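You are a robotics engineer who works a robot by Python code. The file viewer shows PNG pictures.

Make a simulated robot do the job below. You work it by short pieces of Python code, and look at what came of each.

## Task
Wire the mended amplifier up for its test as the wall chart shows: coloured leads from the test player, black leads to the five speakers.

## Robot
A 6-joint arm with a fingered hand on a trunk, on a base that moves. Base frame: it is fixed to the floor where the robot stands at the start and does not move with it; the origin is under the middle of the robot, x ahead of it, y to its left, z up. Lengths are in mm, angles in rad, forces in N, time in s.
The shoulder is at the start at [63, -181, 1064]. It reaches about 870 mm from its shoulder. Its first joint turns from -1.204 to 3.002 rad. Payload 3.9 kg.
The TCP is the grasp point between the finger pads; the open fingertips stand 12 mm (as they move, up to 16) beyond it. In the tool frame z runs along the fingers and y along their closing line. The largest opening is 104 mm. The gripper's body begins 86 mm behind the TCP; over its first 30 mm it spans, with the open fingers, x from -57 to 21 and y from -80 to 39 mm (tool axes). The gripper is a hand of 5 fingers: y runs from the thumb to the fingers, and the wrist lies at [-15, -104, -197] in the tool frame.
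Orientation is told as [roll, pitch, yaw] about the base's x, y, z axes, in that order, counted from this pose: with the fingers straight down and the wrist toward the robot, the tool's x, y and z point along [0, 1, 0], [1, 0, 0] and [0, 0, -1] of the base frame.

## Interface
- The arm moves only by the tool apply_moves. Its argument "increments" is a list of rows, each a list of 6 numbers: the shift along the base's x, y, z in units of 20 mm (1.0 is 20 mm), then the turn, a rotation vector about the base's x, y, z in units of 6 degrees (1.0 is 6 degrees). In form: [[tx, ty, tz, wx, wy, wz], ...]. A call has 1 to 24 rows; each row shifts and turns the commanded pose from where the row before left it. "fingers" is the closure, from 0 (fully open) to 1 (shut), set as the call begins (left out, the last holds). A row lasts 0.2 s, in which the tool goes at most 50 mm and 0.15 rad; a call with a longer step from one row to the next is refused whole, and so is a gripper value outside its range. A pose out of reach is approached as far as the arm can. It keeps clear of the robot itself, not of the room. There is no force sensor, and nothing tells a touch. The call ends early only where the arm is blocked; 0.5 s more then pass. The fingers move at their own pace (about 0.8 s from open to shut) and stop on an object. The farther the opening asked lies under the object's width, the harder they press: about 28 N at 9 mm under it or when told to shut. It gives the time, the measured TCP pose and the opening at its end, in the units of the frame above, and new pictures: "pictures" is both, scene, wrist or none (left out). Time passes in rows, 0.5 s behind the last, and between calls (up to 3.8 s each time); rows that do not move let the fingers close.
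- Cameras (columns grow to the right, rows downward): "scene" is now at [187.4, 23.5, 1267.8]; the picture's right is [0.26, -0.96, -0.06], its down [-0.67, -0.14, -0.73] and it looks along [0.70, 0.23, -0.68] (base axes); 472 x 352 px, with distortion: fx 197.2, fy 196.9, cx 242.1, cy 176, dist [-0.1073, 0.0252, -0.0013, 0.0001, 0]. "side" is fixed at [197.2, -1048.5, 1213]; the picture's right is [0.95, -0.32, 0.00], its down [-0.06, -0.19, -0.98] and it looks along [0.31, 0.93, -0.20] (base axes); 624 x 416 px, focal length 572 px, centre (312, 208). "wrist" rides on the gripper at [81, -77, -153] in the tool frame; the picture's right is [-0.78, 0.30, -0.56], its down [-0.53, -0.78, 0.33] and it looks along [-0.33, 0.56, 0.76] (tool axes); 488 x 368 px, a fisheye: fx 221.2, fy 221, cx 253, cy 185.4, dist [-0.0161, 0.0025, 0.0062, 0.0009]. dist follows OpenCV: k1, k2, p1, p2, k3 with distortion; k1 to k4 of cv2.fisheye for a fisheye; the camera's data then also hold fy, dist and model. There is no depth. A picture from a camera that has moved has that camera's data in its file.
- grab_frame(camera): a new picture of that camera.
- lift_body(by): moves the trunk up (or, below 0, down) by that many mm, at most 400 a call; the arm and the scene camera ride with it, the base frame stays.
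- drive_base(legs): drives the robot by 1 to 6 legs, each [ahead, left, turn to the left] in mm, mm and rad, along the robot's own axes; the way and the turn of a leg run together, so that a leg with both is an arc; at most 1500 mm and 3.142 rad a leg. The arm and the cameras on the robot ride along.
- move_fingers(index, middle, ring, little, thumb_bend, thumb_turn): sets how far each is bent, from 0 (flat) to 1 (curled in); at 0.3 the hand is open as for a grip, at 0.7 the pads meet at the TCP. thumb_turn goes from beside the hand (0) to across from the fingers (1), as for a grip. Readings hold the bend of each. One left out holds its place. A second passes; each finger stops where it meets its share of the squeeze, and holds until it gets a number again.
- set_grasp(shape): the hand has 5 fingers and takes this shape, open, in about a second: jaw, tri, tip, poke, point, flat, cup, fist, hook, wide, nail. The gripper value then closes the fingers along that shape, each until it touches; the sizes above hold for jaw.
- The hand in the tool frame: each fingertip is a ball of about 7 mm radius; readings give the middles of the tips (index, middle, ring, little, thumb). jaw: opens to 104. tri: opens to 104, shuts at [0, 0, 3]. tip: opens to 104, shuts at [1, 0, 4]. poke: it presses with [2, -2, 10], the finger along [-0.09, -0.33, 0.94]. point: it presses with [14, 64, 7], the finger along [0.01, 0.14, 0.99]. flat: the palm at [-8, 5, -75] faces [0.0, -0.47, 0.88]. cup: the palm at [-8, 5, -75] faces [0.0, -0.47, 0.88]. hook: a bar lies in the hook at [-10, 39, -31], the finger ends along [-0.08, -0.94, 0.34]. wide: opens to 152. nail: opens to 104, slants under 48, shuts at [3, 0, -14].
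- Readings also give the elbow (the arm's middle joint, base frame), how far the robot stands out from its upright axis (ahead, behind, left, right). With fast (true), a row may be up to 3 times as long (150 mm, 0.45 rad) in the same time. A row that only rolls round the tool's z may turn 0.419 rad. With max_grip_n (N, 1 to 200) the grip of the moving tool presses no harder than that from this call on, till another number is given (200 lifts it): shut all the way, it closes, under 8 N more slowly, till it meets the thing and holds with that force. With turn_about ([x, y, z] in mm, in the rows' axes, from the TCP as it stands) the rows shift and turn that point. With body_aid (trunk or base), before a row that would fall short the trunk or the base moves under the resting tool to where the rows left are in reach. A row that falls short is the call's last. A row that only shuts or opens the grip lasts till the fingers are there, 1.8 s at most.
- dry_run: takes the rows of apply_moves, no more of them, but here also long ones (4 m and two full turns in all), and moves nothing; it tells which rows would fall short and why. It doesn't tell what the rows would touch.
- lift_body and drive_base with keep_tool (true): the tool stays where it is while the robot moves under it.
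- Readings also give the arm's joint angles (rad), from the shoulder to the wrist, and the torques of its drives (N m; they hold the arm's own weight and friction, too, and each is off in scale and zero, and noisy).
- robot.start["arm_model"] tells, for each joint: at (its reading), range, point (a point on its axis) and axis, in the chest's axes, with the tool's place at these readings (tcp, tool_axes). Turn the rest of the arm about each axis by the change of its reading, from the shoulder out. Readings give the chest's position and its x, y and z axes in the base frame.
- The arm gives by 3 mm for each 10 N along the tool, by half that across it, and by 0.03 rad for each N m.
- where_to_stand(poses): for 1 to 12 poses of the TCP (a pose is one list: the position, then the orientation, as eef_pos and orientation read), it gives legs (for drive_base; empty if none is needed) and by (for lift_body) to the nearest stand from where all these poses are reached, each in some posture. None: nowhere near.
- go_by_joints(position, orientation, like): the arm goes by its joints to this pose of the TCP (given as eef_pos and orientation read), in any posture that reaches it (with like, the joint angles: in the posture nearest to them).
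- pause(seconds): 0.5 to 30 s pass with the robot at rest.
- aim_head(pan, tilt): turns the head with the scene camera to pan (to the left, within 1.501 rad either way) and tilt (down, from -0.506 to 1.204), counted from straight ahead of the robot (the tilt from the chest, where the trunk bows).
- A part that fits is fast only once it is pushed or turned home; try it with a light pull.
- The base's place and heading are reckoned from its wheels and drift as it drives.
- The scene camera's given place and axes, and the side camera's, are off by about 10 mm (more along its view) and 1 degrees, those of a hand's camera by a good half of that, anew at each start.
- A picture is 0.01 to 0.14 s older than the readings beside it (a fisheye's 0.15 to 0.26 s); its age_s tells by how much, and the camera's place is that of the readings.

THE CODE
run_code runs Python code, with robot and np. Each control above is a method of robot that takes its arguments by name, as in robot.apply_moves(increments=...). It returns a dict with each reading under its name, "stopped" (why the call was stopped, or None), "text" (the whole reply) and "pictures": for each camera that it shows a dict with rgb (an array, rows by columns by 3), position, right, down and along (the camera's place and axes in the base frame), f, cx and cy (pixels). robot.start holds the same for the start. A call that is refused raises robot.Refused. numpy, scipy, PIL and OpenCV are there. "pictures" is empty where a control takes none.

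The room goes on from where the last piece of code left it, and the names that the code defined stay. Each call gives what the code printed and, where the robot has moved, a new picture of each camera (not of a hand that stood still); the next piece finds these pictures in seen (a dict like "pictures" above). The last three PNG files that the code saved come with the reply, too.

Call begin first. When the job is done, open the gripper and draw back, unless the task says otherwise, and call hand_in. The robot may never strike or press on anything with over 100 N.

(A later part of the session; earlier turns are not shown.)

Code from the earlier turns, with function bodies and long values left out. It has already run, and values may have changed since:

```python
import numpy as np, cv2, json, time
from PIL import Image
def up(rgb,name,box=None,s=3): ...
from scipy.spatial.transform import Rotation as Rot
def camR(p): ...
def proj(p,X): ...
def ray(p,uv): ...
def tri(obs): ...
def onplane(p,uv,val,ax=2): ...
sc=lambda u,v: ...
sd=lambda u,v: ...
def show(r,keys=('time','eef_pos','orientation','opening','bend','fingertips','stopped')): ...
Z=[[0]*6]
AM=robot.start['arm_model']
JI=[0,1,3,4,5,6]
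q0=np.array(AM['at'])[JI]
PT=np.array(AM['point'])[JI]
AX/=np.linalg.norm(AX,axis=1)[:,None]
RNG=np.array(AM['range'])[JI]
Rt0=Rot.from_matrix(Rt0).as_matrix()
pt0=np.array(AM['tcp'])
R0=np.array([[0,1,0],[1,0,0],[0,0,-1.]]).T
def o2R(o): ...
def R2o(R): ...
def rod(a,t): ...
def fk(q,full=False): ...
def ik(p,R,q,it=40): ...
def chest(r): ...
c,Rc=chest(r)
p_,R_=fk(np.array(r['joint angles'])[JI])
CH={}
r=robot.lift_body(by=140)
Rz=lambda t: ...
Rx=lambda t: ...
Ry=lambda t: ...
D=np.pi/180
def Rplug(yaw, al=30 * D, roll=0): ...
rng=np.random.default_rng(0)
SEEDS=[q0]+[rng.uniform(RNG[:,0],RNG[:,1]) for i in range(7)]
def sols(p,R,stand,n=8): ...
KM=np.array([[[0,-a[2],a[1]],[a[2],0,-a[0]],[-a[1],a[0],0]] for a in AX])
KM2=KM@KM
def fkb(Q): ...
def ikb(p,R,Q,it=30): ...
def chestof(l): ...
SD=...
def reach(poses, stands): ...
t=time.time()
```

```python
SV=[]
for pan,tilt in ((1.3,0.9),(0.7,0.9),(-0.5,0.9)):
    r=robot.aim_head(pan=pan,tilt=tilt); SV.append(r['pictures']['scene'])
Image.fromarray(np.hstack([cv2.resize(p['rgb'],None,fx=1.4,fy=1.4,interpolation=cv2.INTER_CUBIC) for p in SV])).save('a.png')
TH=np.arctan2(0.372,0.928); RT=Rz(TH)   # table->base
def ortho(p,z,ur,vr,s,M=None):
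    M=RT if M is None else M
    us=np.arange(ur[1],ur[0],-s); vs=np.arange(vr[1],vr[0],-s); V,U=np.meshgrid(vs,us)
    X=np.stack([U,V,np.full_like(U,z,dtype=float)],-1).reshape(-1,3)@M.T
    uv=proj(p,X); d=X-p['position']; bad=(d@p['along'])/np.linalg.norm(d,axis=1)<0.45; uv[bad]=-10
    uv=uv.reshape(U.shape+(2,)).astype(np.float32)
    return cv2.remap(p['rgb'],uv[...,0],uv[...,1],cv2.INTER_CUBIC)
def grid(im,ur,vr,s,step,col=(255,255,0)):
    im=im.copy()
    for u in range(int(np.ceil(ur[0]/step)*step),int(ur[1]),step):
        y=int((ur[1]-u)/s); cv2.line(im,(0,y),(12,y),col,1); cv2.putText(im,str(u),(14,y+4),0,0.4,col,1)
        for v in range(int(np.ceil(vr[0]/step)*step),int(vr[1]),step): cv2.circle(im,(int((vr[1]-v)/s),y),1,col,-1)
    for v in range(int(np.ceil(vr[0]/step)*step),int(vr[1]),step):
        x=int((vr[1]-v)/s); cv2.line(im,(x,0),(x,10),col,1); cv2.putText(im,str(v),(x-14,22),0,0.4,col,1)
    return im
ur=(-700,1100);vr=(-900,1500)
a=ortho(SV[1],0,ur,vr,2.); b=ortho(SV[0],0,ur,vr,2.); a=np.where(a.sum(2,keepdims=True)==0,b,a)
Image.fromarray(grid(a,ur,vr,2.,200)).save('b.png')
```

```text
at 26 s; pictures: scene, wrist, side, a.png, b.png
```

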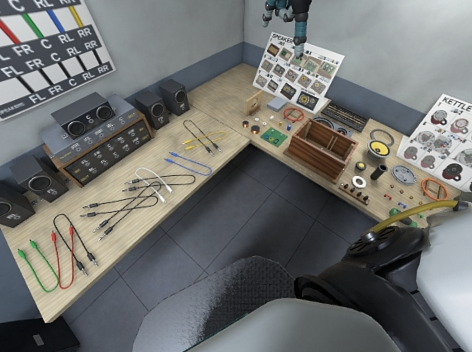

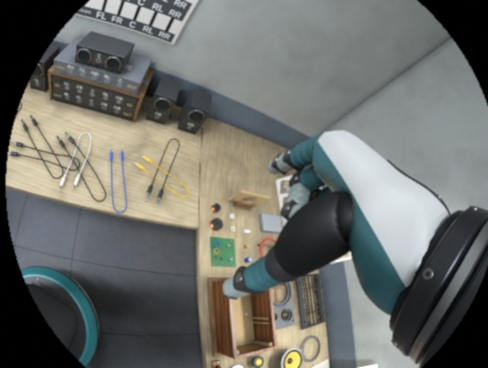

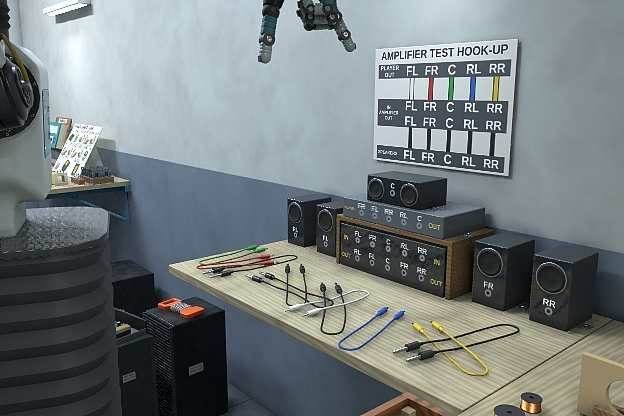

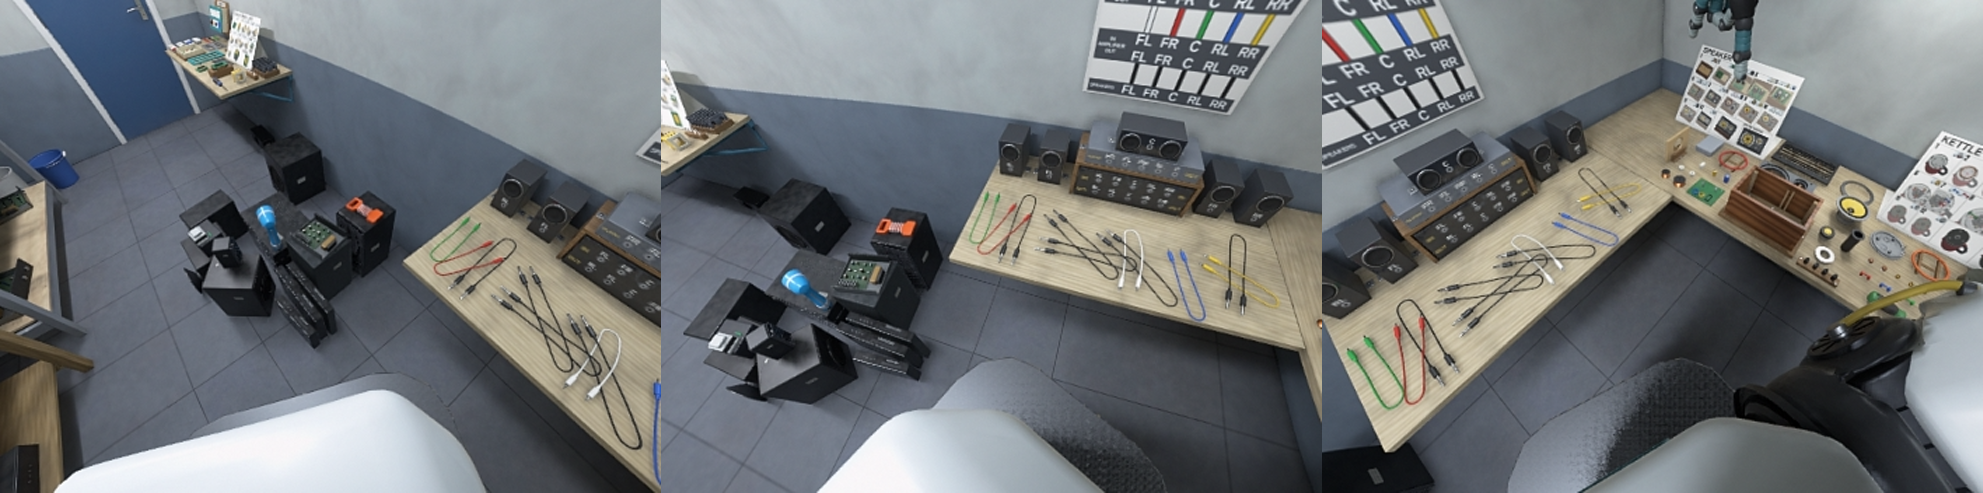

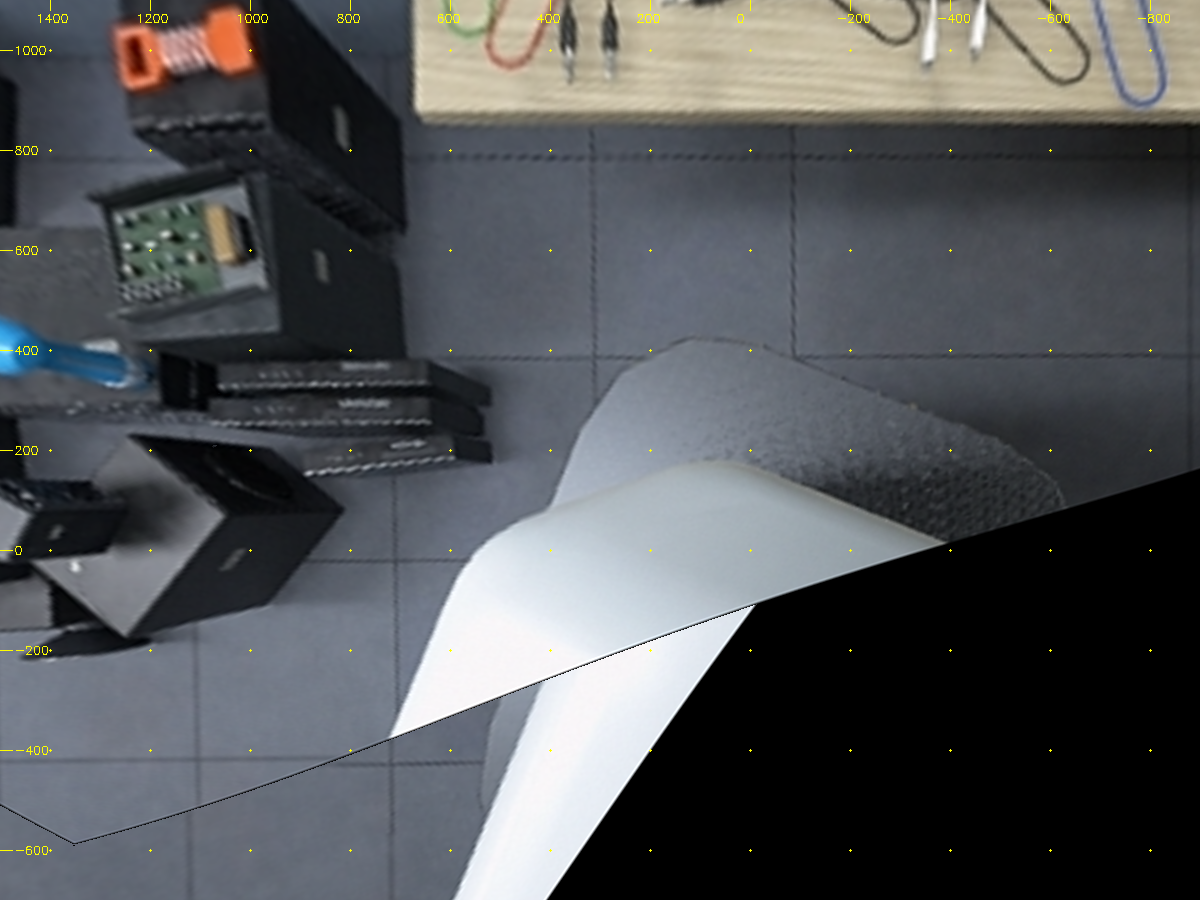

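```python
r=robot.lift_body(by=130); CH[270]=chest(r); print(r['chest position'],r['chest axes'],r['eef_pos'],r['trunk travel left (down, up)'])
SD_all=SD.copy()
SD=np.array([[0.7,0.2,1.3,-1.0,-1.4,2.0],[0.7,1.2,1.3,0.3,-1,2],[0.5,1,1.5,0.5,-1,0],[0.3,2.0,2.0,1.8,-0.8,0.6]]); RNG_all=RNG.copy(); RNG[4,1]=0.0
groups={'RL':[(241,795,812)],'FL':[(107,795,812)],'amp':[(-46,795,785),(-253,795,785),(-46,916,785),(-253,916,785),(-150,978,792)],'FR':[(-408,795,812)],'RR':[(-542,795,812)]}
stands=[(u,v,h*D,l) for u in (120,170) for v in range(-220,181,100) for h in (-20,0,15,30,45,60,75) for l in (0,70,140,210)]
t=time.time()
for g,L in groups.items():
  for roll in (0,20,40,60):
    poses=[([u-du,v,z],Rplug(0,roll=roll*D)) for v,z,u in L for du in (0,80)]
    mg,Q,el=reach(poses,stands); s=mg.min(1); o=np.argsort(-s)[:2]
    for i in o:
        if s[i]>0: print(g,'roll',roll,(s>0.1).sum(),np.array(stands[i])/[1,1,D,1],s[i].round(2),Q[i,0],el[i,0])
print(time.time()-t)
```

```text
[-30.1, -4.6, 1344.2] [[1.0, 0.0, -0.0004], [0.0, 1.0, 0.0034], [0.0004, -0.0034, 1.0]] [427.1, -320.5, 1410.7] [-449.0, 8.0]
RL roll 0 14 [170. 180.  45. 210.] 0.35 [ 0.5   0.06  0.86 -0.74 -1.53  2.6 ] [ 450.49  175.4  1009.98]
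RL roll 0 14 [120. 180.  60. 210.] 0.24 [ 0.39  0.37  0.93 -0.43 -1.59  2.66] [ 457.62  162.43 1010.71]
RL roll 20 27 [170. 180.  45. 210.] 0.41 [ 0.35  0.14  1.22 -0.4  -1.48  2.59] [437.36 122.33 987.49]
RL roll 20 27 [120. 180.  45. 210.] 0.41 [ 0.5   0.19  0.97 -0.37 -1.37  2.59] [ 428.63  139.95 1013.48]
RL roll 40 27 [120.  80.  45. 140.] 0.36 [ 0.56  0.16  1.23 -0.14 -1.45  2.63] [434.3   62.57 946.34]
RL roll 40 27 [120. 180.  30. 210.] 0.35 [ 0.6   0.03  0.9  -0.2  -1.14  2.47] [ 407.75  123.95 1028.5 ]
RL roll 60 32 [120. 180.  30. 140.] 0.49 [ 0.48  0.17  1.36  0.24 -1.28  2.46] [401.55  68.32 933.07]
RL roll 60 32 [120. 180.  30. 210.] 0.48 [ 0.5   0.14  1.06  0.23 -1.03  2.4 ] [ 400.27   77.57 1010.92]
FL roll 0 30 [120. 180.  30. 140.] 0.4 [ 0.58  0.07  1.03 -0.74 -1.49  2.27] [411.27 109.76 947.31]
FL roll 0 30 [120. 180.  45. 210.] 0.4 [ 0.35  0.32  1.01 -0.51 -1.46  2.5 ] [ 425.05   80.21 1000.69]
FL roll 20 41 [120. 180.  30. 210.] 0.5 [ 0.5   0.15  0.99 -0.37 -1.27  2.37] [ 402.18   73.44 1011.46]
FL roll 20 41 [170. 180.  30. 210.] 0.44 [ 0.33  0.12  1.25 -0.39 -1.37  2.37] [405.23  58.59 984.13]
FL roll 40 41 [120. 180.  30. 210.] 0.57 [ 0.4   0.28  1.18  0.07 -1.21  2.35] [ 395.38   22.16 1003.66]
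FL roll 40 41 [170. 180.  30. 210.] 0.54 [ 0.23  0.27  1.42  0.05 -1.29  2.41] [400.11   1.16 981.71]
FL roll 60 50 [120. 180.  15. 140.] 0.53 [ 0.59  0.14  1.23  0.34 -1.29  2.18] [388.18  15.41 949.78]
FL roll 60 50 [120.  80.  30. 210.] 0.53 [ 0.45  0.21  1.12  0.31 -1.06  2.38] [ 397.37  -49.1  1005.68]
amp roll 0 9 [120. 180.  15. 210.] 0.25 [ 0.55  0.06  0.78 -0.78 -1.13  2.27] [ 373.64   37.17 1019.11]
amp roll 0 9 [170. 180.  15. 210.] 0.24 [ 0.36  0.04  1.08 -0.76 -1.22  2.2 ] [369.52  29.29 986.58]
amp roll 20 8 [120. 180.  15. 210.] 0.28 [ 0.5   0.16  1.   -0.3  -1.16  2.12] [ 365.29    2.49 1011.69]
amp roll 20 8 [170. 180.  15. 210.] 0.26 [ 0.32  0.15  1.28 -0.29 -1.26  2.11] [364.43  -9.99 983.97]
amp roll 40 5 [120.  80.  15. 210.] 0.24 [ 0.51  0.09  1.07 -0.03 -1.17  2.14] [ 363.79  -74.43 1011.23]
amp roll 40 5 [170.  80.  15. 210.] 0.24 [ 0.33  0.07  1.34 -0.05 -1.26  2.16] [363.21 -82.89 983.08]
amp roll 60 10 [120. -20.  15. 210.] 0.33 [ 0.53  0.02  1.04  0.24 -1.08  2.17] [ 365.1  -151.1  1014.65]
amp roll 60 10 [170.  80.  15. 210.] 0.32 [ 0.29  0.23  1.38  0.45 -1.18  2.16] [ 360.62 -135.85  984.89]
FR roll 0 60 [170.  80.  15. 140.] 0.7 [ 0.36  0.6   1.1  -0.17 -1.1   1.97] [ 396.89 -241.76  966.66]
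FR roll 0 60 [120.  80.  15.  70.] 0.65 [ 0.59  0.64  1.1  -0.13 -1.22  1.84] [ 400.26 -236.34  919.17]
FR roll 20 59 [170.  80.  15. 140.] 0.71 [ 0.38  0.73  1.11  0.34 -1.12  1.87] [ 400.65 -276.25  994.02]
FR roll 20 59 [ 170. -120.   15.  210.] 0.68 [ 0.38  0.28  1.14 -0.16 -1.17  2.07] [ 391.59 -345.64 1001.96]
FR roll 40 46 [ 170. -120.   15.  210.] 0.78 [ 0.36  0.42  1.18  0.34 -1.15  2.02] [ 391.37 -391.04 1014.16]
FR roll 40 46 [170. -20.  15. 140.] 0.71 [ 0.33  0.72  1.29  0.64 -1.23  1.98] [ 391.46 -375.31  986.91]
FR roll 60 40 [ 170. -220.   15.  210.] 0.76 [ 0.36  0.36  1.21  0.61 -1.13  2.06] [ 389.92 -470.42 1006.75]
FR roll 60 40 [ 120. -220.   15.  140.] 0.69 [ 0.54  0.39  1.22  0.61 -1.28  2.09] [ 387.81 -467.05  961.19]
RR roll 0 41 [ 170. -120.   15.  140.] 0.67 [ 0.36  0.49  1.21 -0.28 -1.22  1.99] [ 392.92 -408.57  946.88]
RR roll 0 41 [170. -20.   0.  70.] 0.64 [ 0.75  0.38  1.04 -0.3  -1.15  1.66] [ 417.2  -322.72  911.67]
RR roll 20 32 [ 170. -120.   15.  140.] 0.76 [ 0.34  0.63  1.27  0.21 -1.24  1.97] [ 392.39 -452.02  970.4 ]
RR roll 20 32 [ 170. -220.   15.  210.] 0.72 [ 0.38  0.35  1.12 -0.09 -1.14  2.04] [ 392.6  -467.02 1007.37]
RR roll 40 27 [ 170. -120.   15.  140.] 0.76 [ 0.36  0.77  1.19  0.71 -1.19  1.91] [ 396.46 -486.12  999.65]
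RR roll 40 27 [ 170. -220.   15.  210.] 0.73 [ 0.37  0.49  1.13  0.41 -1.12  1.97] [ 394.35 -509.81 1023.52]
RR roll 60 19 [ 170. -220.   15.  140.] 0.75 [ 0.33  0.73  1.29  0.99 -1.2   2.01] [ 390.09 -576.98  987.38]
RR roll 60 19 [ 120. -220.   15.   70.] 0.65 [ 0.56  0.76  1.27  0.98 -1.36  2.03] [ 392.16 -569.78  938.49]
12.549420595169067
at 28 s; pictures: scene, wrist, side
```

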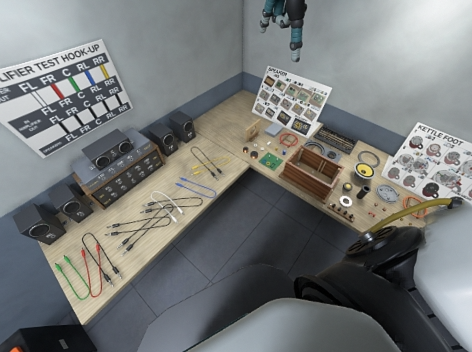

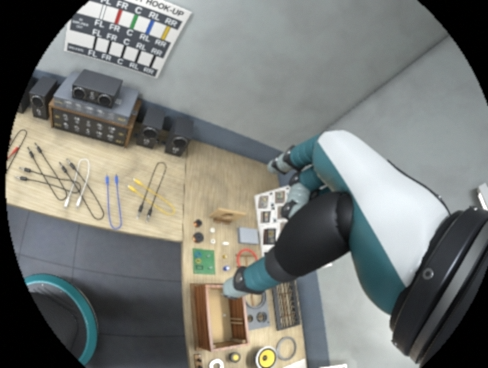

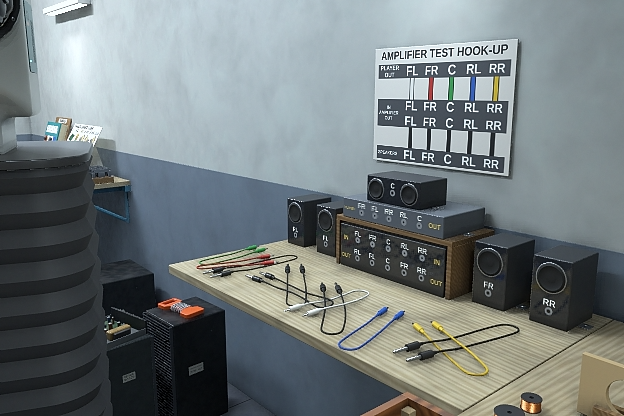

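```python
S={}
def upd(r):
    if r and 'eef_pos' in r and r['eef_pos'] is not None: S.update({k:v for k,v in r.items() if k not in('pictures',)})
    return r
upd(robot.lift_body(by=-80))
tg=RT@np.array([150,160,0.])
r=upd(robot.drive_base(legs=[[tg[0]-1.8,tg[1],0],[0,0,TH+25*D]]))
print(r['text'])
r=upd(robot.aim_head(pan=-0.6,tilt=0.85))
```

```text
time: 33.9
eef_pos: [601.7, 303.5, 1331.3]
orientation: [0.003, -0.171, 0.833]
opening: 99.0
shape: tip
bend: [0.3, 0.93, 0.95, 0.96, 0.33, 0.97]
fingertips: [[-0.1, 58.2, 2.1], [-7.8, -3.9, -47.2], [-25.1, -7.0, -55.2], [-36.0, -8.0, -62.3], [0.0, -58.8, 2.3]]
joint angles: [0.265, 2.55, 0.0, 2.19, 2.07, -0.562, 0.651]
joint torques: [6.44, 6.32, -0.16, -5.34, -1.1, 0.65, -0.02]
elbow: [331.6, -59.5, 1542.1]
trunk travel left (down, up): [-371.0, 87.0]
robot x, y, heading: [82.5, 203.4, 0.835]
stands out: [494.0, 322.0, 293.0, 445.0]
chest position: [64.9, 179.6, 1267.2]
chest axes: [[0.6713, 0.7409, -0.0208], [-0.741, 0.6715, 0.0031], [0.0163, 0.0133, 0.9998]]
head pan, tilt: [-0.497, 0.901]
at 35 s; pictures: scene, wrist, side
```

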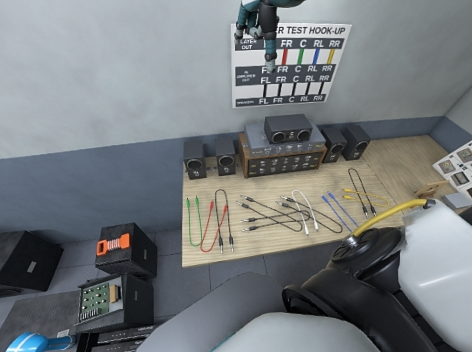

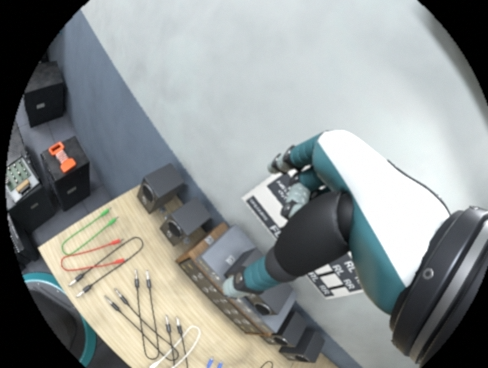

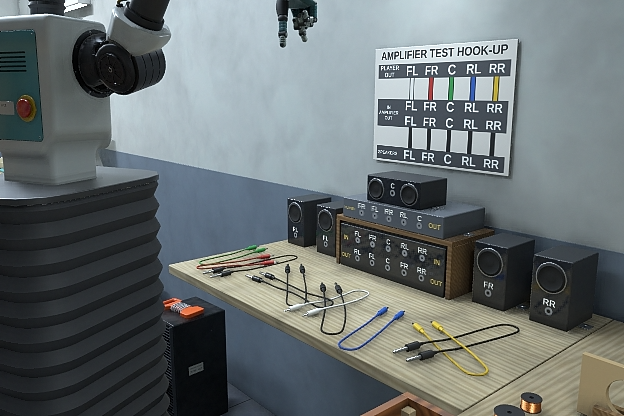

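```python
ZT=760.
def pose(r=None):
    r=r or S; return RT.T@np.array(r['eef_pos'],float),RT.T@o2R(r['orientation'])
def qnow(): return np.array(S['joint angles'])[JI]
def chT():
    c,Rc=chest(S); return RT.T@c,RT.T@Rot.from_matrix(Rc).as_matrix()
def ikT(p,R,seed=None,multi=True):
    c,Rc=chT(); sd=np.vstack([qnow() if seed is None else seed]+([SD] if multi else [])); n=len(sd)
    Q,ok=ikb(np.tile(Rc.T@(np.array(p,float)-c),(n,1)),np.tile(Rc.T@R,(n,1,1)),sd,50)
    if not ok.any(): return None
    d=np.abs(Q-sd[0]).sum(1)+1e3*~ok; return Q[d.argmin()]
def fkT(Q):
    c,Rc=chT(); p,R,ps,ax=fkb(np.atleast_2d(Q)); return p@Rc.T+c,Rc@R,ps@Rc.T+c
def margin(q): return float(np.minimum(q-RNG[:,0],RNG[:,1]-q).min())
# spheres on the hand (tool frame): x,y,z,r
HS=np.array([[81,-77,-153,24],[-15,-71,-153,48],[-15,-104,-197,60],[-15,-35,-120,38],[8,20,-88,16],[-45,20,-85,16],[-18,20,-90,18],[0,-30,-80,18],[0,-38,-50,13],
 [-48,30,-45,10],[-45,0,-45,10],[-28,35,-35,10],[-26,0,-36,10],[-10,35,-28,10],[-9,0,-30,10],[3,42,-35,10],[0,-32,-20,10]],float)
BOX=[((446,1100),(-620,302),(700,760)),((798,1020),(-335,32),(760,882)),((798,1000),(-310,10),(880,942)),((803,930),(-245,-55),(940,1015)),
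 ((824,940),(62,285),(760,895)),((824,940),(-585,-365),(760,895)),((1040,1300),(-2000,2000),(0,3000)),((-800,1100),(-1200,-610),(700,860))]
def bdist(X):
    X=np.asarray(X); out=[]
    for b in BOX:
        b=np.array(b,float); d=np.maximum(b[:,0]-X,X-b[:,1]); out.append(np.linalg.norm(np.maximum(d,0),axis=-1)+np.minimum(d.max(-1),0))
    return np.min(out,0)
def clear(p,R,q=None):
    d=bdist(p+HS[:,:3]@R.T)-HS[:,3]; m=d.min(); w=int(d.argmin())
    if q is not None:
        ps=fkT(q)[2][0]; L=np.vstack([np.linspace(ps[2],ps[3],3),np.linspace(ps[3],ps[4],5)]); d2=(bdist(L)-65).min()
        if d2<m: m=d2;w='arm'
    return round(float(m),1),w
def rows_from(path,p,R):
    rows=[]
    for pn,Rn in path:
        rows.append(list(np.r_[RT@(pn-p)/20,RT@Rot.from_matrix(Rn@R.T).as_rotvec()/(6*D)])); p,R=pn,Rn
    return rows
def linpath(p0,R0_,p,R,step=35,astep=0.11):
    p=np.array(p,float); w=Rot.from_matrix(R@R0_.T).as_rotvec(); n=max(1,int(np.ceil(max(np.linalg.norm(p-p0)/step,np.linalg.norm(w)/astep))))
    return [(p0+(p-p0)*k/n,Rot.from_rotvec(w*k/n).as_matrix()@R0_) for k in range(1,n+1)]
def checkpath(path,q=None):
    q=qnow() if q is None else q; mc=(1e9,None); mm=9; mj=0
    for i,(p,R) in enumerate(path):
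        qn=ikT(p,R,q,False)
        if qn is None: return dict(ok=False,at=i,q=q)
        mj=max(mj,np.abs(qn-q).max()); q=qn; c=clear(p,R,q); mc=min(mc,c,key=lambda t:t[0]); mm=min(mm,margin(q))
    return dict(ok=True,clear=mc,margin=round(mm,2),jump=round(float(mj),2),q=q)
def runpath(path,**kw):
    p,R=pose(); rows=rows_from(path,p,R)
    for i in range(0,len(rows),24):
        r=upd(robot.apply_moves(increments=rows[i:i+24],**kw))
        if r['stopped']: print('STOPPED',r['stopped']); break
    return r
def jpath(q1,qa=None):
    qa=qnow() if qa is None else qa
    ts=np.linspace(0,1,300); p,R,_=fkT(qa+(q1-qa)*ts[:,None]); out=[];l=0
    for i in range(1,300):
        if i==299 or np.linalg.norm(p[i]-p[l])>36 or Rot.from_matrix(R[i]@R[l].T).magnitude()>0.11 or np.abs(q1-qa).max()*(ts[i]-ts[l])>0.14: out.append((p[i],R[i])); l=i
    return out
def dry(path):
    p,R=pose(); return robot.dry_run(increments=rows_from(path,p,R)[:24])['text']
print(pose(),qnow())
pv=np.array([640,-130,900.]); Rv=Rplug(0,roll=20*D)
q1=ikT(pv,Rv); print(q1); pa=jpath(q1); print(len(pa),checkpath(pa))
for p,R in pa[::3]: print(p,clear(p,R))
print(dry(pa))
```

```text
(array([ 671.61,   57.75, 1331.1 ]), array([[-0.44,  0.89,  0.15],
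       [ 0.9 ,  0.43,  0.08],
       [ 0.  ,  0.17, -0.99]])) [ 0.27  2.55  2.19  2.07 -0.56  0.65]
None
Traceback (most recent call last):
  File "code10", line 63, in <module>
    q1=ikT(pv,Rv); print(q1); pa=jpath(q1); print(len(pa),checkpath(pa))
                                 ~~~~~^^^^
  File "code10", line 55, in jpath
    ts=np.linspace(0,1,300); p,R,_=fkT(qa+(q1-qa)*ts[:,None]); out=[];l=0
                                           ~~^~~
TypeError: unsupported operand type(s) for -: 'NoneType' and 'float'
at 35 s; pictures: none, as the robot has not moved
```

```python
def standnow():
    x,y,h=S['robot x, y, heading']; b=RT.T@[x,y,0]; return (b[0],b[1],h-TH,179*0-S['trunk travel left (down, up)'][0]-179)
st=standnow(); print(st)
def yawmap(st,z,roll=0,al=30,us=(780,700,620,540),vs=(250,100,-50,-200,-350,-500)):
    yaws=np.arange(-180,180,15)
    for u in us:
        line=''
        for v in vs:
            mg=reach([([u,v,z],Rplug(y*D,al*D,roll*D)) for y in yaws],[st])[0][0]
            line+=''.join(('O' if y==0 else '#') if m>0.05 else ('|' if y==0 else '.') for m,y in zip(mg,yaws))+'  '
        print(u,line)
for z,roll in ((770,0),(850,0),(850,20),(950,0)):
    print('z',z,'roll',roll); yawmap(st,z,roll)
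SD1=SD.copy(); RNG1=RNG.copy(); SD=SD_all; RNG=RNG_all.copy()
print('all'); yawmap(st,770,0)
SD=SD1; RNG=RNG1
```

```text
(np.float64(152.25769121393705), np.float64(158.0993531492188), np.float64(0.4537506809738071), 192.0)
z 770 roll 0
780 ............|#########..  ...........#O#########..  ..........##O########...  ..........##O######.....  ..........##O####.......  ............|...........  
700 ............|.##########  ..........##O###########  .........###O##########.  .........###O########...  ........####O##.##......  ...........#O#..........  
620 ##..........|....#######  ##........##O###########  #.........##O###########  .........###O###...####.  ..........##O.....#.....  ........####O...........  
540 ##..........|......#####  #...........|..#########  ##........##O###########  ##........##O##......###  .......#....|......#....  ............|...........  
z 850 roll 0
780 ............O##########.  ..........##O##########.  .........###O#########..  ........####O#######....  .........###O#####......  ............O#..........  
700 #...........|...########  #.........##O###########  ..........##O###########  ..........##O#.....###..  .......#####|.....#.....  .........###O#.#........  
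620 #...........|.....######  #.........##|###########  #..........#O####....###  ...........#O........###  ............|......#....  .......##...|...........  
540 #...........|......#####  #...........|...########  ##.........#O####.....##  ##.........#|..........#  .......#....|........#..  .......#....|...........  
z 850 roll 20
780 ...........#O#########..  ..........##O#########..  ......##.###O########...  ......#..###O######.....  ........####O###........  ............|...........  
700 ............|.##########  .........###O###########  ..........##O###########  ...........#|.....####..  .....##.....|...##......  ........####O#..........  
620 ............|....#######  .........###O##########.  ..........##O##.....####  #......#....|.......####  .....##.....|.....##....  ......##....|...........  
540 ............|......####.  ............|.##########  #.........##O##.......##  ########....|...........  ####........|........###  ....#.......|...........  
z 950 roll 0
780 ...........#O###########  ...........#O###########  ...........#O##########.  ..........##O#.....##...  ........####|....#......  ..........##|.#.........  
700 ............|....#######  ...........#O###########  ............O###.....###  ............|........##.  .........#..|......#....  ........##..|...........  
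620 ............|......#####  #...........|..#########  #...........O##........#  #......#....|..........#  ............|...........  ............|...........  
540 ............|.......###.  #...........|.........##  .#..........O...........  ..#..##.....|...........  #.##........|..........#  .....#......|...........  
all
780 ............O#########..  ..........##O#########..  .........###O########...  ..........##O######.....  ..........##O####.......  ............|...........  
700 ...........#O###########  ..........##O###########  .........###O##########.  .........###O########...  ........####O##.##......  ...........#O#..........  
620 ##........#.|..#########  ###.......##O###########  #.........##O###########  .........###O##########.  ........####O...###.....  ........####O.#.........  
540 ####........|...#..#####  ##........##O###########  ##........##O###########  ###.......##O##.....####  ......######|.....##....  .........###|..#........
at 35 s; pictures: none, as the robot has not moved
```

```python
ins=[([u,v,z],Rplug(0,roll=10*D)) for u in (787,700) for v in (-46,-253) for z in (795,916)]+[([792,-150,978],Rplug(0,roll=10*D)),([720,-150,978],Rplug(0,roll=10*D))]
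pick=[([u,v,z],Rplug(y*D)) for u in (560,680) for v in (0,-150,-300) for z in (770,860) for y in (-20,30,80,130,180)]
stands=[(u,v,h*D,l) for u in (20,60,100,140) for v in (60,170) for h in (0,10,20,30) for l in (90,140,190,240)]
t=time.time()
mg,Q,el=reach(ins+pick,stands); si=mg[:,:len(ins)].min(1); sp=(mg[:,len(ins):]>0.05).mean(1); ni=(mg[:,:len(ins)]>0.05).sum(1)
for i in np.argsort(-(sp+ni*0.2))[:14]: print(np.array(stands[i])/[1,1,D,1],ni[i],si[i].round(2),sp[i].round(2),mg[i,:len(ins)])
print(time.time()-t)
```

```text
[140.  60.  20. 240.] 10 0.24 0.8 [0.37 0.36 0.59 0.56 0.29 0.26 0.75 0.44 0.36 0.24]
[140.  60.  30. 240.] 10 0.12 0.78 [0.52 0.39 0.66 0.53 0.45 0.29 0.5  0.29 0.25 0.12]
[100.  60.  30. 240.] 10 0.19 0.77 [0.39 0.46 0.53 0.59 0.49 0.32 0.57 0.48 0.33 0.19]
[100.  60.  20. 240.] 10 0.06 0.75 [0.06 0.39 0.28 0.65 0.33 0.31 0.75 0.49 0.45 0.3 ]
[140. 170.  20. 240.] 10 0.3 0.72 [0.56 0.51 0.43 0.72 0.53 0.39 0.74 0.6  0.42 0.3 ]
[100.  60.  30. 190.] 10 0.05 0.72 [0.56 0.33 0.74 0.46 0.5  0.19 0.55 0.26 0.21 0.05]
[140.  60.  20. 190.] 10 0.11 0.72 [0.36 0.35 0.77 0.43 0.28 0.25 0.65 0.3  0.24 0.11]
[140. 170.  10. 240.] 10 0.14 0.72 [0.34 0.39 0.14 0.72 0.36 0.35 0.77 0.63 0.52 0.37]
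[ 60.  60.  30. 190.] 10 0.13 0.7 [0.37 0.43 0.51 0.54 0.53 0.25 0.64 0.43 0.31 0.13]
[100. 170.  20. 190.] 10 0.23 0.7 [0.57 0.46 0.42 0.66 0.57 0.3  0.81 0.59 0.38 0.23]
[100.  60.  20. 190.] 10 0.17 0.7 [0.39 0.39 0.58 0.51 0.32 0.3  0.69 0.35 0.33 0.17]
[ 60.  60.  20. 140.] 10 0.13 0.68 [0.38 0.42 0.54 0.48 0.35 0.26 0.59 0.27 0.31 0.13]
[140. 170.   0. 190.] 10 0.14 0.67 [0.24 0.21 0.19 0.62 0.19 0.14 0.64 0.54 0.42 0.36]
[140. 170.  10. 190.] 10 0.24 0.67 [0.4  0.4  0.49 0.63 0.36 0.35 0.83 0.49 0.39 0.24]
3.5157928466796875
at 35 s; pictures: none, as the robot has not moved
```

```python
upd(robot.lift_body(by=52)); print(standnow(),pose()[0])
pv=np.array([680,-130,900.]); Rv=Rplug(0,roll=10*D)
q1=ikT(pv,Rv); print(q1); pa=jpath(q1); print(len(pa),checkpath(pa))
for p,R in pa[::3]: print(p,clear(p,R))
print(dry(pa))
```

```text
(np.float64(152.25769121393705), np.float64(158.0993531492188), np.float64(0.4537506809738071), 244.0) [ 671.42   56.21 1381.4 ]
[-0.23  0.61  1.92 -0.08 -1.58  2.41]
20 {'ok': True, 'clear': (26.5, 15), 'margin': 0.14, 'jump': 0.15, 'q': array([-0.23,  0.61,  1.92, -0.08, -1.58,  2.41])}
[ 685.63   46.73 1365.8 ] (303.6, 9)
[ 738.19    7.49 1292.91] (252.9, 15)
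[ 774.45  -28.6  1210.67] (209.8, 13)
[ 787.68  -60.73 1127.58] (121.2, 11)
[ 777.54  -89.17 1046.71] (40.9, 13)
[ 743.83 -112.73  971.17] (45.5, 15)
[ 687.23 -128.79  906.05] (111.8, 16)
every row is in reach
fingertips at the last pose, as now bent (base frame): [[701.0, 83.0, 890.0], [651.0, 121.0, 938.0], [634.0, 118.0, 938.0], [621.0, 114.0, 939.0], [658.0, 190.0, 910.0]]
at 36 s; pictures: scene, wrist, side
```

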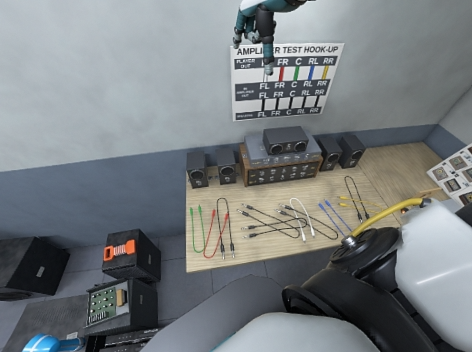

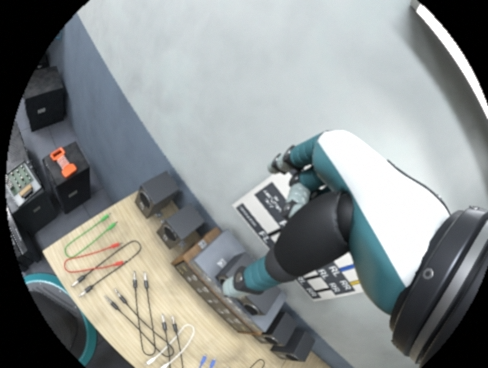

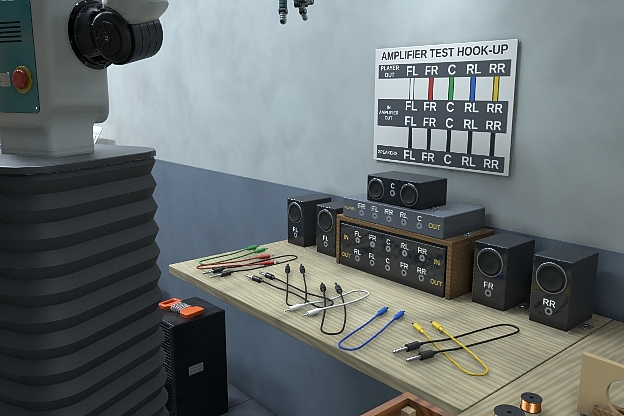

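```python
pa2=[(np.array([min(p[0],725),p[1],p[2]]),R) for p,R in pa]; ck=checkpath(pa2); print(ck)
if ck['ok'] and ck['clear'][0]>40:
    r=runpath(pa2,fingers=0.7); print(r['text']); print(pose())
```

```text
{'ok': False, 'at': 5, 'q': array([ 0.32,  1.58,  2.19,  1.24, -1.27,  1.18])}
at 36 s; pictures: none, as the robot has not moved
```

```python
def clearb(Q):
    p,R,ps=fkT(Q); X=p[:,None]+np.einsum('nij,kj->nki',R,np.vstack([HS[:,:3],[[0,0,3],[40,0,26]]])); rr=np.r_[HS[:,3],8,4]
    d=(bdist(X)-rr).min(1)
    L=np.concatenate([np.linspace(ps[:,2],ps[:,3],2,axis=1),np.linspace(ps[:,3],ps[:,4],4,axis=1)],1)
    b=np.array(standnow()[:2]); body=np.linalg.norm(X[...,:2]-b,axis=-1).min(1)-290
    return np.minimum(np.minimum(d,(bdist(L)-65).min(1)),body),p
def planJ(q1,want=40,ntry=300):
    qa=qnow(); ts=np.linspace(0,1,25)[:,None]; ce=clearb(np.array([qa,q1]))[0]
    need=np.minimum(want,np.minimum(ce[0]+ts[:,0]*200,ce[1]+(1-ts[:,0])*200)-2)
    best=None
    for k in range(ntry):
        b=np.zeros(6) if k==0 else rng.normal(0,0.05+0.35*k/ntry,6)
        Q=qa+(q1-qa)*ts+4*ts*(1-ts)*b
        if (Q<RNG[:,0]-0.02).any() or (Q>RNG[:,1]+0.02).any(): continue
        c,p=clearb(Q)
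        if (c>=need).all():
            cost=np.linalg.norm(np.diff(p,axis=0),axis=1).sum()+100*np.linalg.norm(b)
            if best is None or cost<best[0]: best=(cost,b)
            if k==0: break
    if best is None: return None
    ts=np.linspace(0,1,300)[:,None]; Q=qa+(q1-qa)*ts+4*ts*(1-ts)*best[1]; p,R,_=fkT(Q); out=[];l=0
    for i in range(1,300):
        if i==299 or np.linalg.norm(p[i]-p[l])>36 or Rot.from_matrix(R[i]@R[l].T).magnitude()>0.11 or np.abs(Q[i]-Q[l]).max()>0.14: out.append((p[i],R[i])); l=i
    # blend out the model offset at the start
    p0,Rs=pose(); dp=p0-p[0]; dw=Rot.from_matrix(Rs@R[0].T).as_rotvec(); n=len(out)
    return [(a+dp*(1-(i+1)/n),Rot.from_rotvec(dw*(1-(i+1)/n)).as_matrix()@b) for i,(a,b) in enumerate(out)]
pa=planJ(q1); ck=checkpath(pa); print(ck); print(dry(pa))
if ck['ok'] and ck['clear'][0]>35:
    r=runpath(pa,fingers=0.7); print(r['text']); print(pose())
```

```text
{'ok': True, 'clear': (64.7, 15), 'margin': 0.11, 'jump': 0.14, 'q': array([-0.23,  0.6 ,  1.92, -0.08, -1.59,  2.41])}
every row is in reach
fingertips at the last pose, as now bent (base frame): [[701.0, 83.0, 890.0], [651.0, 121.0, 938.0], [633.0, 118.0, 938.0], [621.0, 114.0, 938.0], [658.0, 190.0, 910.0]]
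time: 42.0
eef_pos: [678.4, 136.5, 901.6]
orientation: [0.519, 0.172, -1.191]
opening: 30.7
shape: tip
bend: [0.57, 0.93, 0.95, 0.96, 0.58, 1.0]
fingertips: [[0.3, 22.6, 3.7], [-7.8, -3.9, -47.2], [-25.1, -7.0, -55.2], [-37.3, -8.2, -62.4], [0.6, -23.7, 3.6]]
joint angles: [-0.218, 0.595, 0.0, 1.932, -0.087, -1.606, 2.402]
joint torques: [5.69, 7.94, -0.15, 5.9, -1.48, 0.0, -0.13]
elbow: [339.2, -59.0, 1047.4]
joints allow a turn about the tool's z of: [0.698, -1.92]
trunk travel left (down, up): [-423.0, 35.0]
robot x, y, heading: [82.5, 203.4, 0.835]
stands out: [379.0, 322.0, 293.0, 534.0]
chest position: [61.8, 177.4, 1319.5]
chest axes: [[0.6719, 0.7407, -0.0037], [-0.7407, 0.6719, 0.0033], [0.005, 0.0005, 1.0]]
head pan, tilt: [-0.599, 0.85]
(array([ 680.48, -125.72,  901.6 ]), array([[ 0.87, -0.  ,  0.5 ],
       [-0.09, -0.99,  0.15],
       [ 0.49, -0.17, -0.86]]))
at 42 s; pictures: scene, wrist, side
```

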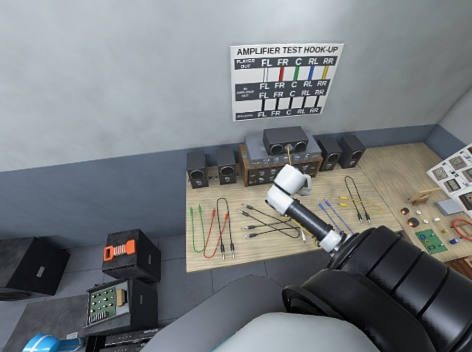

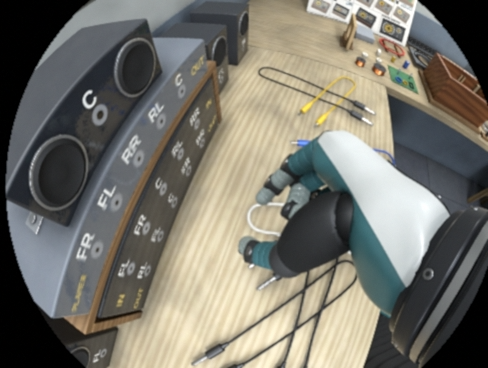

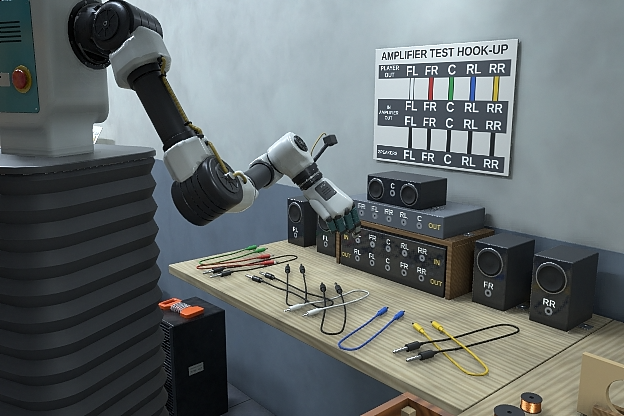

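```python
VIEWS=[]
def toT(p):
    q=dict(p)
    for k in('position','right','down','along'): q[k]=RT.T@np.array(p[k],float)
    return q
def snap(cam='wrist',keep=True):
    s=robot.grab_frame(camera=cam); p=toT(s['pictures'][cam]); p['tp'],p['tR']=pose(); p['q']=qnow(); p['tips']=np.array(S['fingertips']); p['stand']=standnow(); p['cam']=cam
    if keep: VIEWS.append(p); p['id']=len(VIEWS)-1
    return p
def goto(p,R,want=30,**kw):
    p=np.array(p,float); p0,Rs=pose()
    pa=linpath(p0,Rs,p,R); ck=checkpath(pa); c0=min(clear(p0,Rs,qnow())[0],clear(p,R)[0])
    if not(ck['ok'] and ck['jump']<0.3 and ck['clear'][0]>=min(want,c0-2) and ck['margin']>0.02):
        q1=ikT(p,R)
        if q1 is None: print('no IK',p); return None
        pa=planJ(q1,want)
        if pa is None: print('no path',p); return None
        pa[-1]=(p,R)
    if clear(p,R)[0]<0: print('goal collides',clear(p,R)); return None
    return runpath(pa,**kw)
def rest(n=1,**kw): return upd(robot.apply_moves(increments=Z*n,**kw))
cands=[([700,-150,830],0,30,0),([730,-60,810],0,30,10),([730,-250,810],0,30,10),([720,-250,900],10,45,20),([720,-60,900],10,45,0),([710,-120,830],40,40,0),([700,-200,850],70,30,0),([740,-200,850],0,50,40),([720,-150,850],-20,40,-10),([730,-150,960],0,35,10),([680,-100,860],30,60,10),([660,-100,830],100,20,0)]
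for p,y,a,ro in cands:
    R=Rplug(y*D,a*D,ro*D); q=ikT(p,R)
    if q is None or margin(q)<0.05 or clear(np.array(p),R,q)[0]<15: print('skip',p,y,a,ro); continue
    r=goto(p,R)
    if r is None: continue
    if r['stopped']: break
    rest(2); v=snap(); pp,RR=pose()
    print(v['id'],pp-p,Rot.from_matrix(RR@R.T).as_rotvec()*1000, RR.T@(v['position']-pp), S['trunk travel left (down, up)'])
def sheet(ims,nc=3,name='a.png'):
    h=max(i.shape[0] for i in ims);w=max(i.shape[1] for i in ims); nr=-(-len(ims)//nc); o=np.zeros((nr*(h+4),nc*(w+4),3),np.uint8)
    for k,i in enumerate(ims): y=k//nc*(h+4);x=k%nc*(w+4); o[y:y+i.shape[0],x:x+i.shape[1]]=i
    Image.fromarray(o).save(name)
sheet([v['rgb'] for v in VIEWS],4)
```

```text
0 [ 1.13 -0.8  -1.1 ] [ 1.   -0.4  -0.45] [  81.76  -74.62 -153.4 ] [-423.0, 35.0]
1 [ 1.98 -0.93  1.8 ] [ 3.47 -0.4  -2.52] [  80.26  -75.43 -151.99] [-423.0, 35.0]
2 [-2.32 -0.65 -0.9 ] [-2.53  0.59  1.65] [  81.21  -76.46 -151.54] [-423.0, 35.0]
skip [720, -250, 900] 10 45 20
3 [-0.68  0.8   2.  ] [-0.07  0.39  4.01] [  81.16  -75.11 -150.88] [-423.0, 35.0]
4 [-1.68  0.03 -1.9 ] [ 1.36 -7.83  3.43] [  80.87  -74.44 -151.51] [-423.0, 35.0]
5 [ 3.54 -1.22 -0.5 ] [-4.57  3.8  -2.18] [  81.26  -76.8  -150.68] [-423.0, 35.0]
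skip [740, -200, 850] 0 50 40
6 [-2.17  2.41  0.8 ] [ 1.48 -0.4   0.59] [  81.22  -74.42 -151.84] [-423.0, 35.0]
7 [-0.24 -0.86 -0.4 ] [ 0.46 -4.07 -5.17] [  82.05  -75.68 -152.07] [-423.0, 35.0]
skip [680, -100, 860] 30 60 10
8 [ 0.87  1.96 -0.4 ] [-2.5  -3.49 -0.79] [  80.94  -76.83 -152.52] [-423.0, 35.0]
at 68 s; pictures: scene, wrist, side, a.png
```

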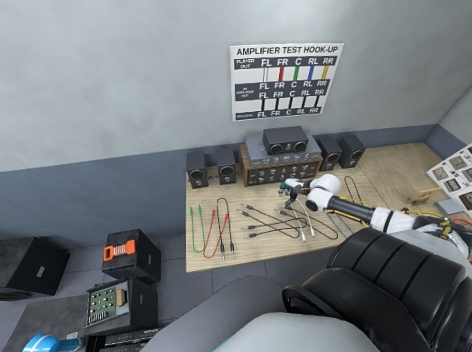

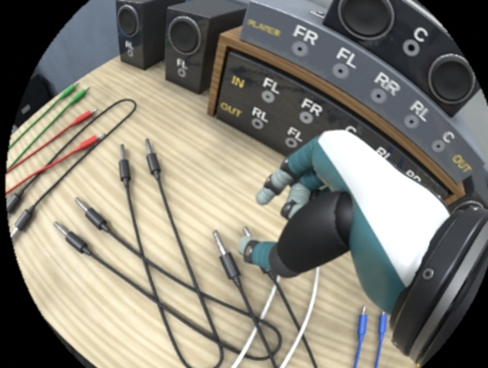

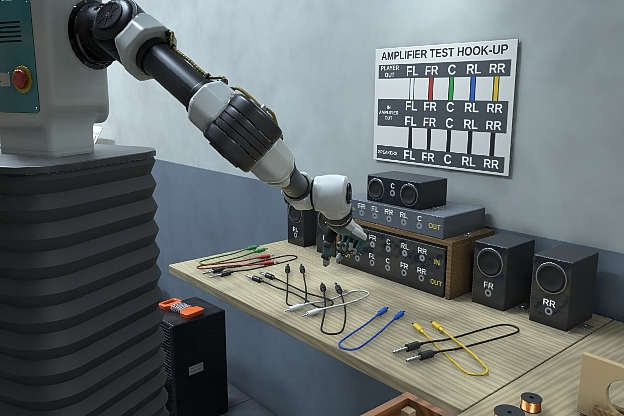

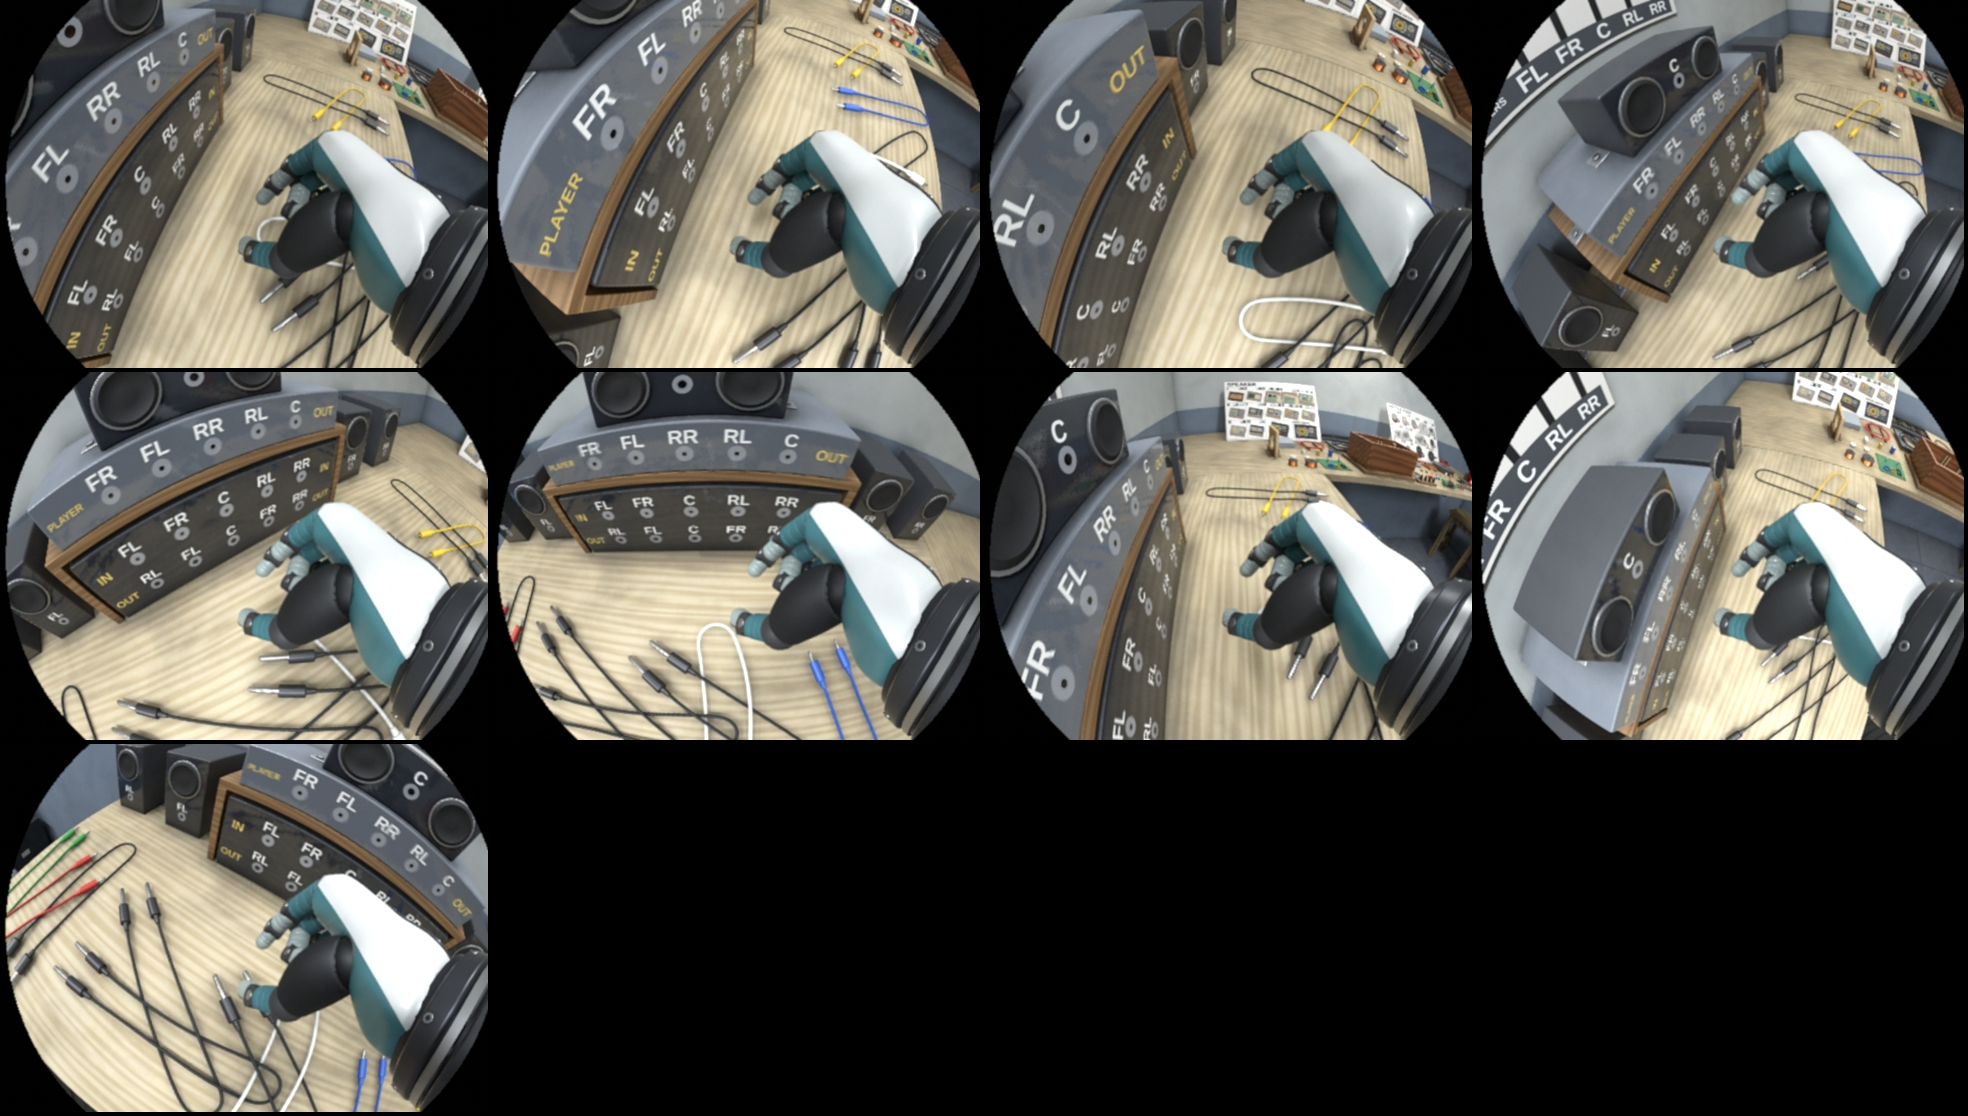

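```python
def face(p,u,vr,zr,s,tilt=0):
    vs=np.arange(vr[1],vr[0],-s); zs=np.arange(zr[1],zr[0],-s); V,Zz=np.meshgrid(vs,zs)
    X=np.stack([u+tilt*(V-np.mean(vr)),V,Zz],-1).reshape(-1,3); uv=proj(p,X).reshape(V.shape+(2,)).astype(np.float32)
    return cv2.remap(p['rgb'],uv[...,0],uv[...,1],cv2.INTER_CUBIC)
SK={}
for i,n in enumerate(['RL','FL','C','FR','RR']): SK['out'+n]=np.array([798,-46-51.75*i,795.5])
for i,n in enumerate(['FL','FR','C','RL','RR']): SK['in'+n]=np.array([798,-46-51.75*i,842.5])
for i,n in enumerate(['FR','FL','RR','RL','C']): SK['pl'+n]=np.array([798,-59-45.5*i,916.])
SK['sC']=np.array([806,-151,978.]); SK['sRL']=np.array([826,241,795.5]); SK['sFL']=np.array([826,107,795.5]); SK['sFR']=np.array([829,-408,795.]); SK['sRR']=np.array([830,-542,795.])
ims=[]
for v in VIEWS:
    im=face(v,798,(-340,40),(750,1000),0.6)
    for k,X in SK.items(): cv2.drawMarker(im,(int((40-X[1])/.6),int((1000-X[2])/.6)),(255,0,0),0,8)
    ims.append(im)
sheet(ims,3)
```

```text
at 68 s; pictures: a.png
```

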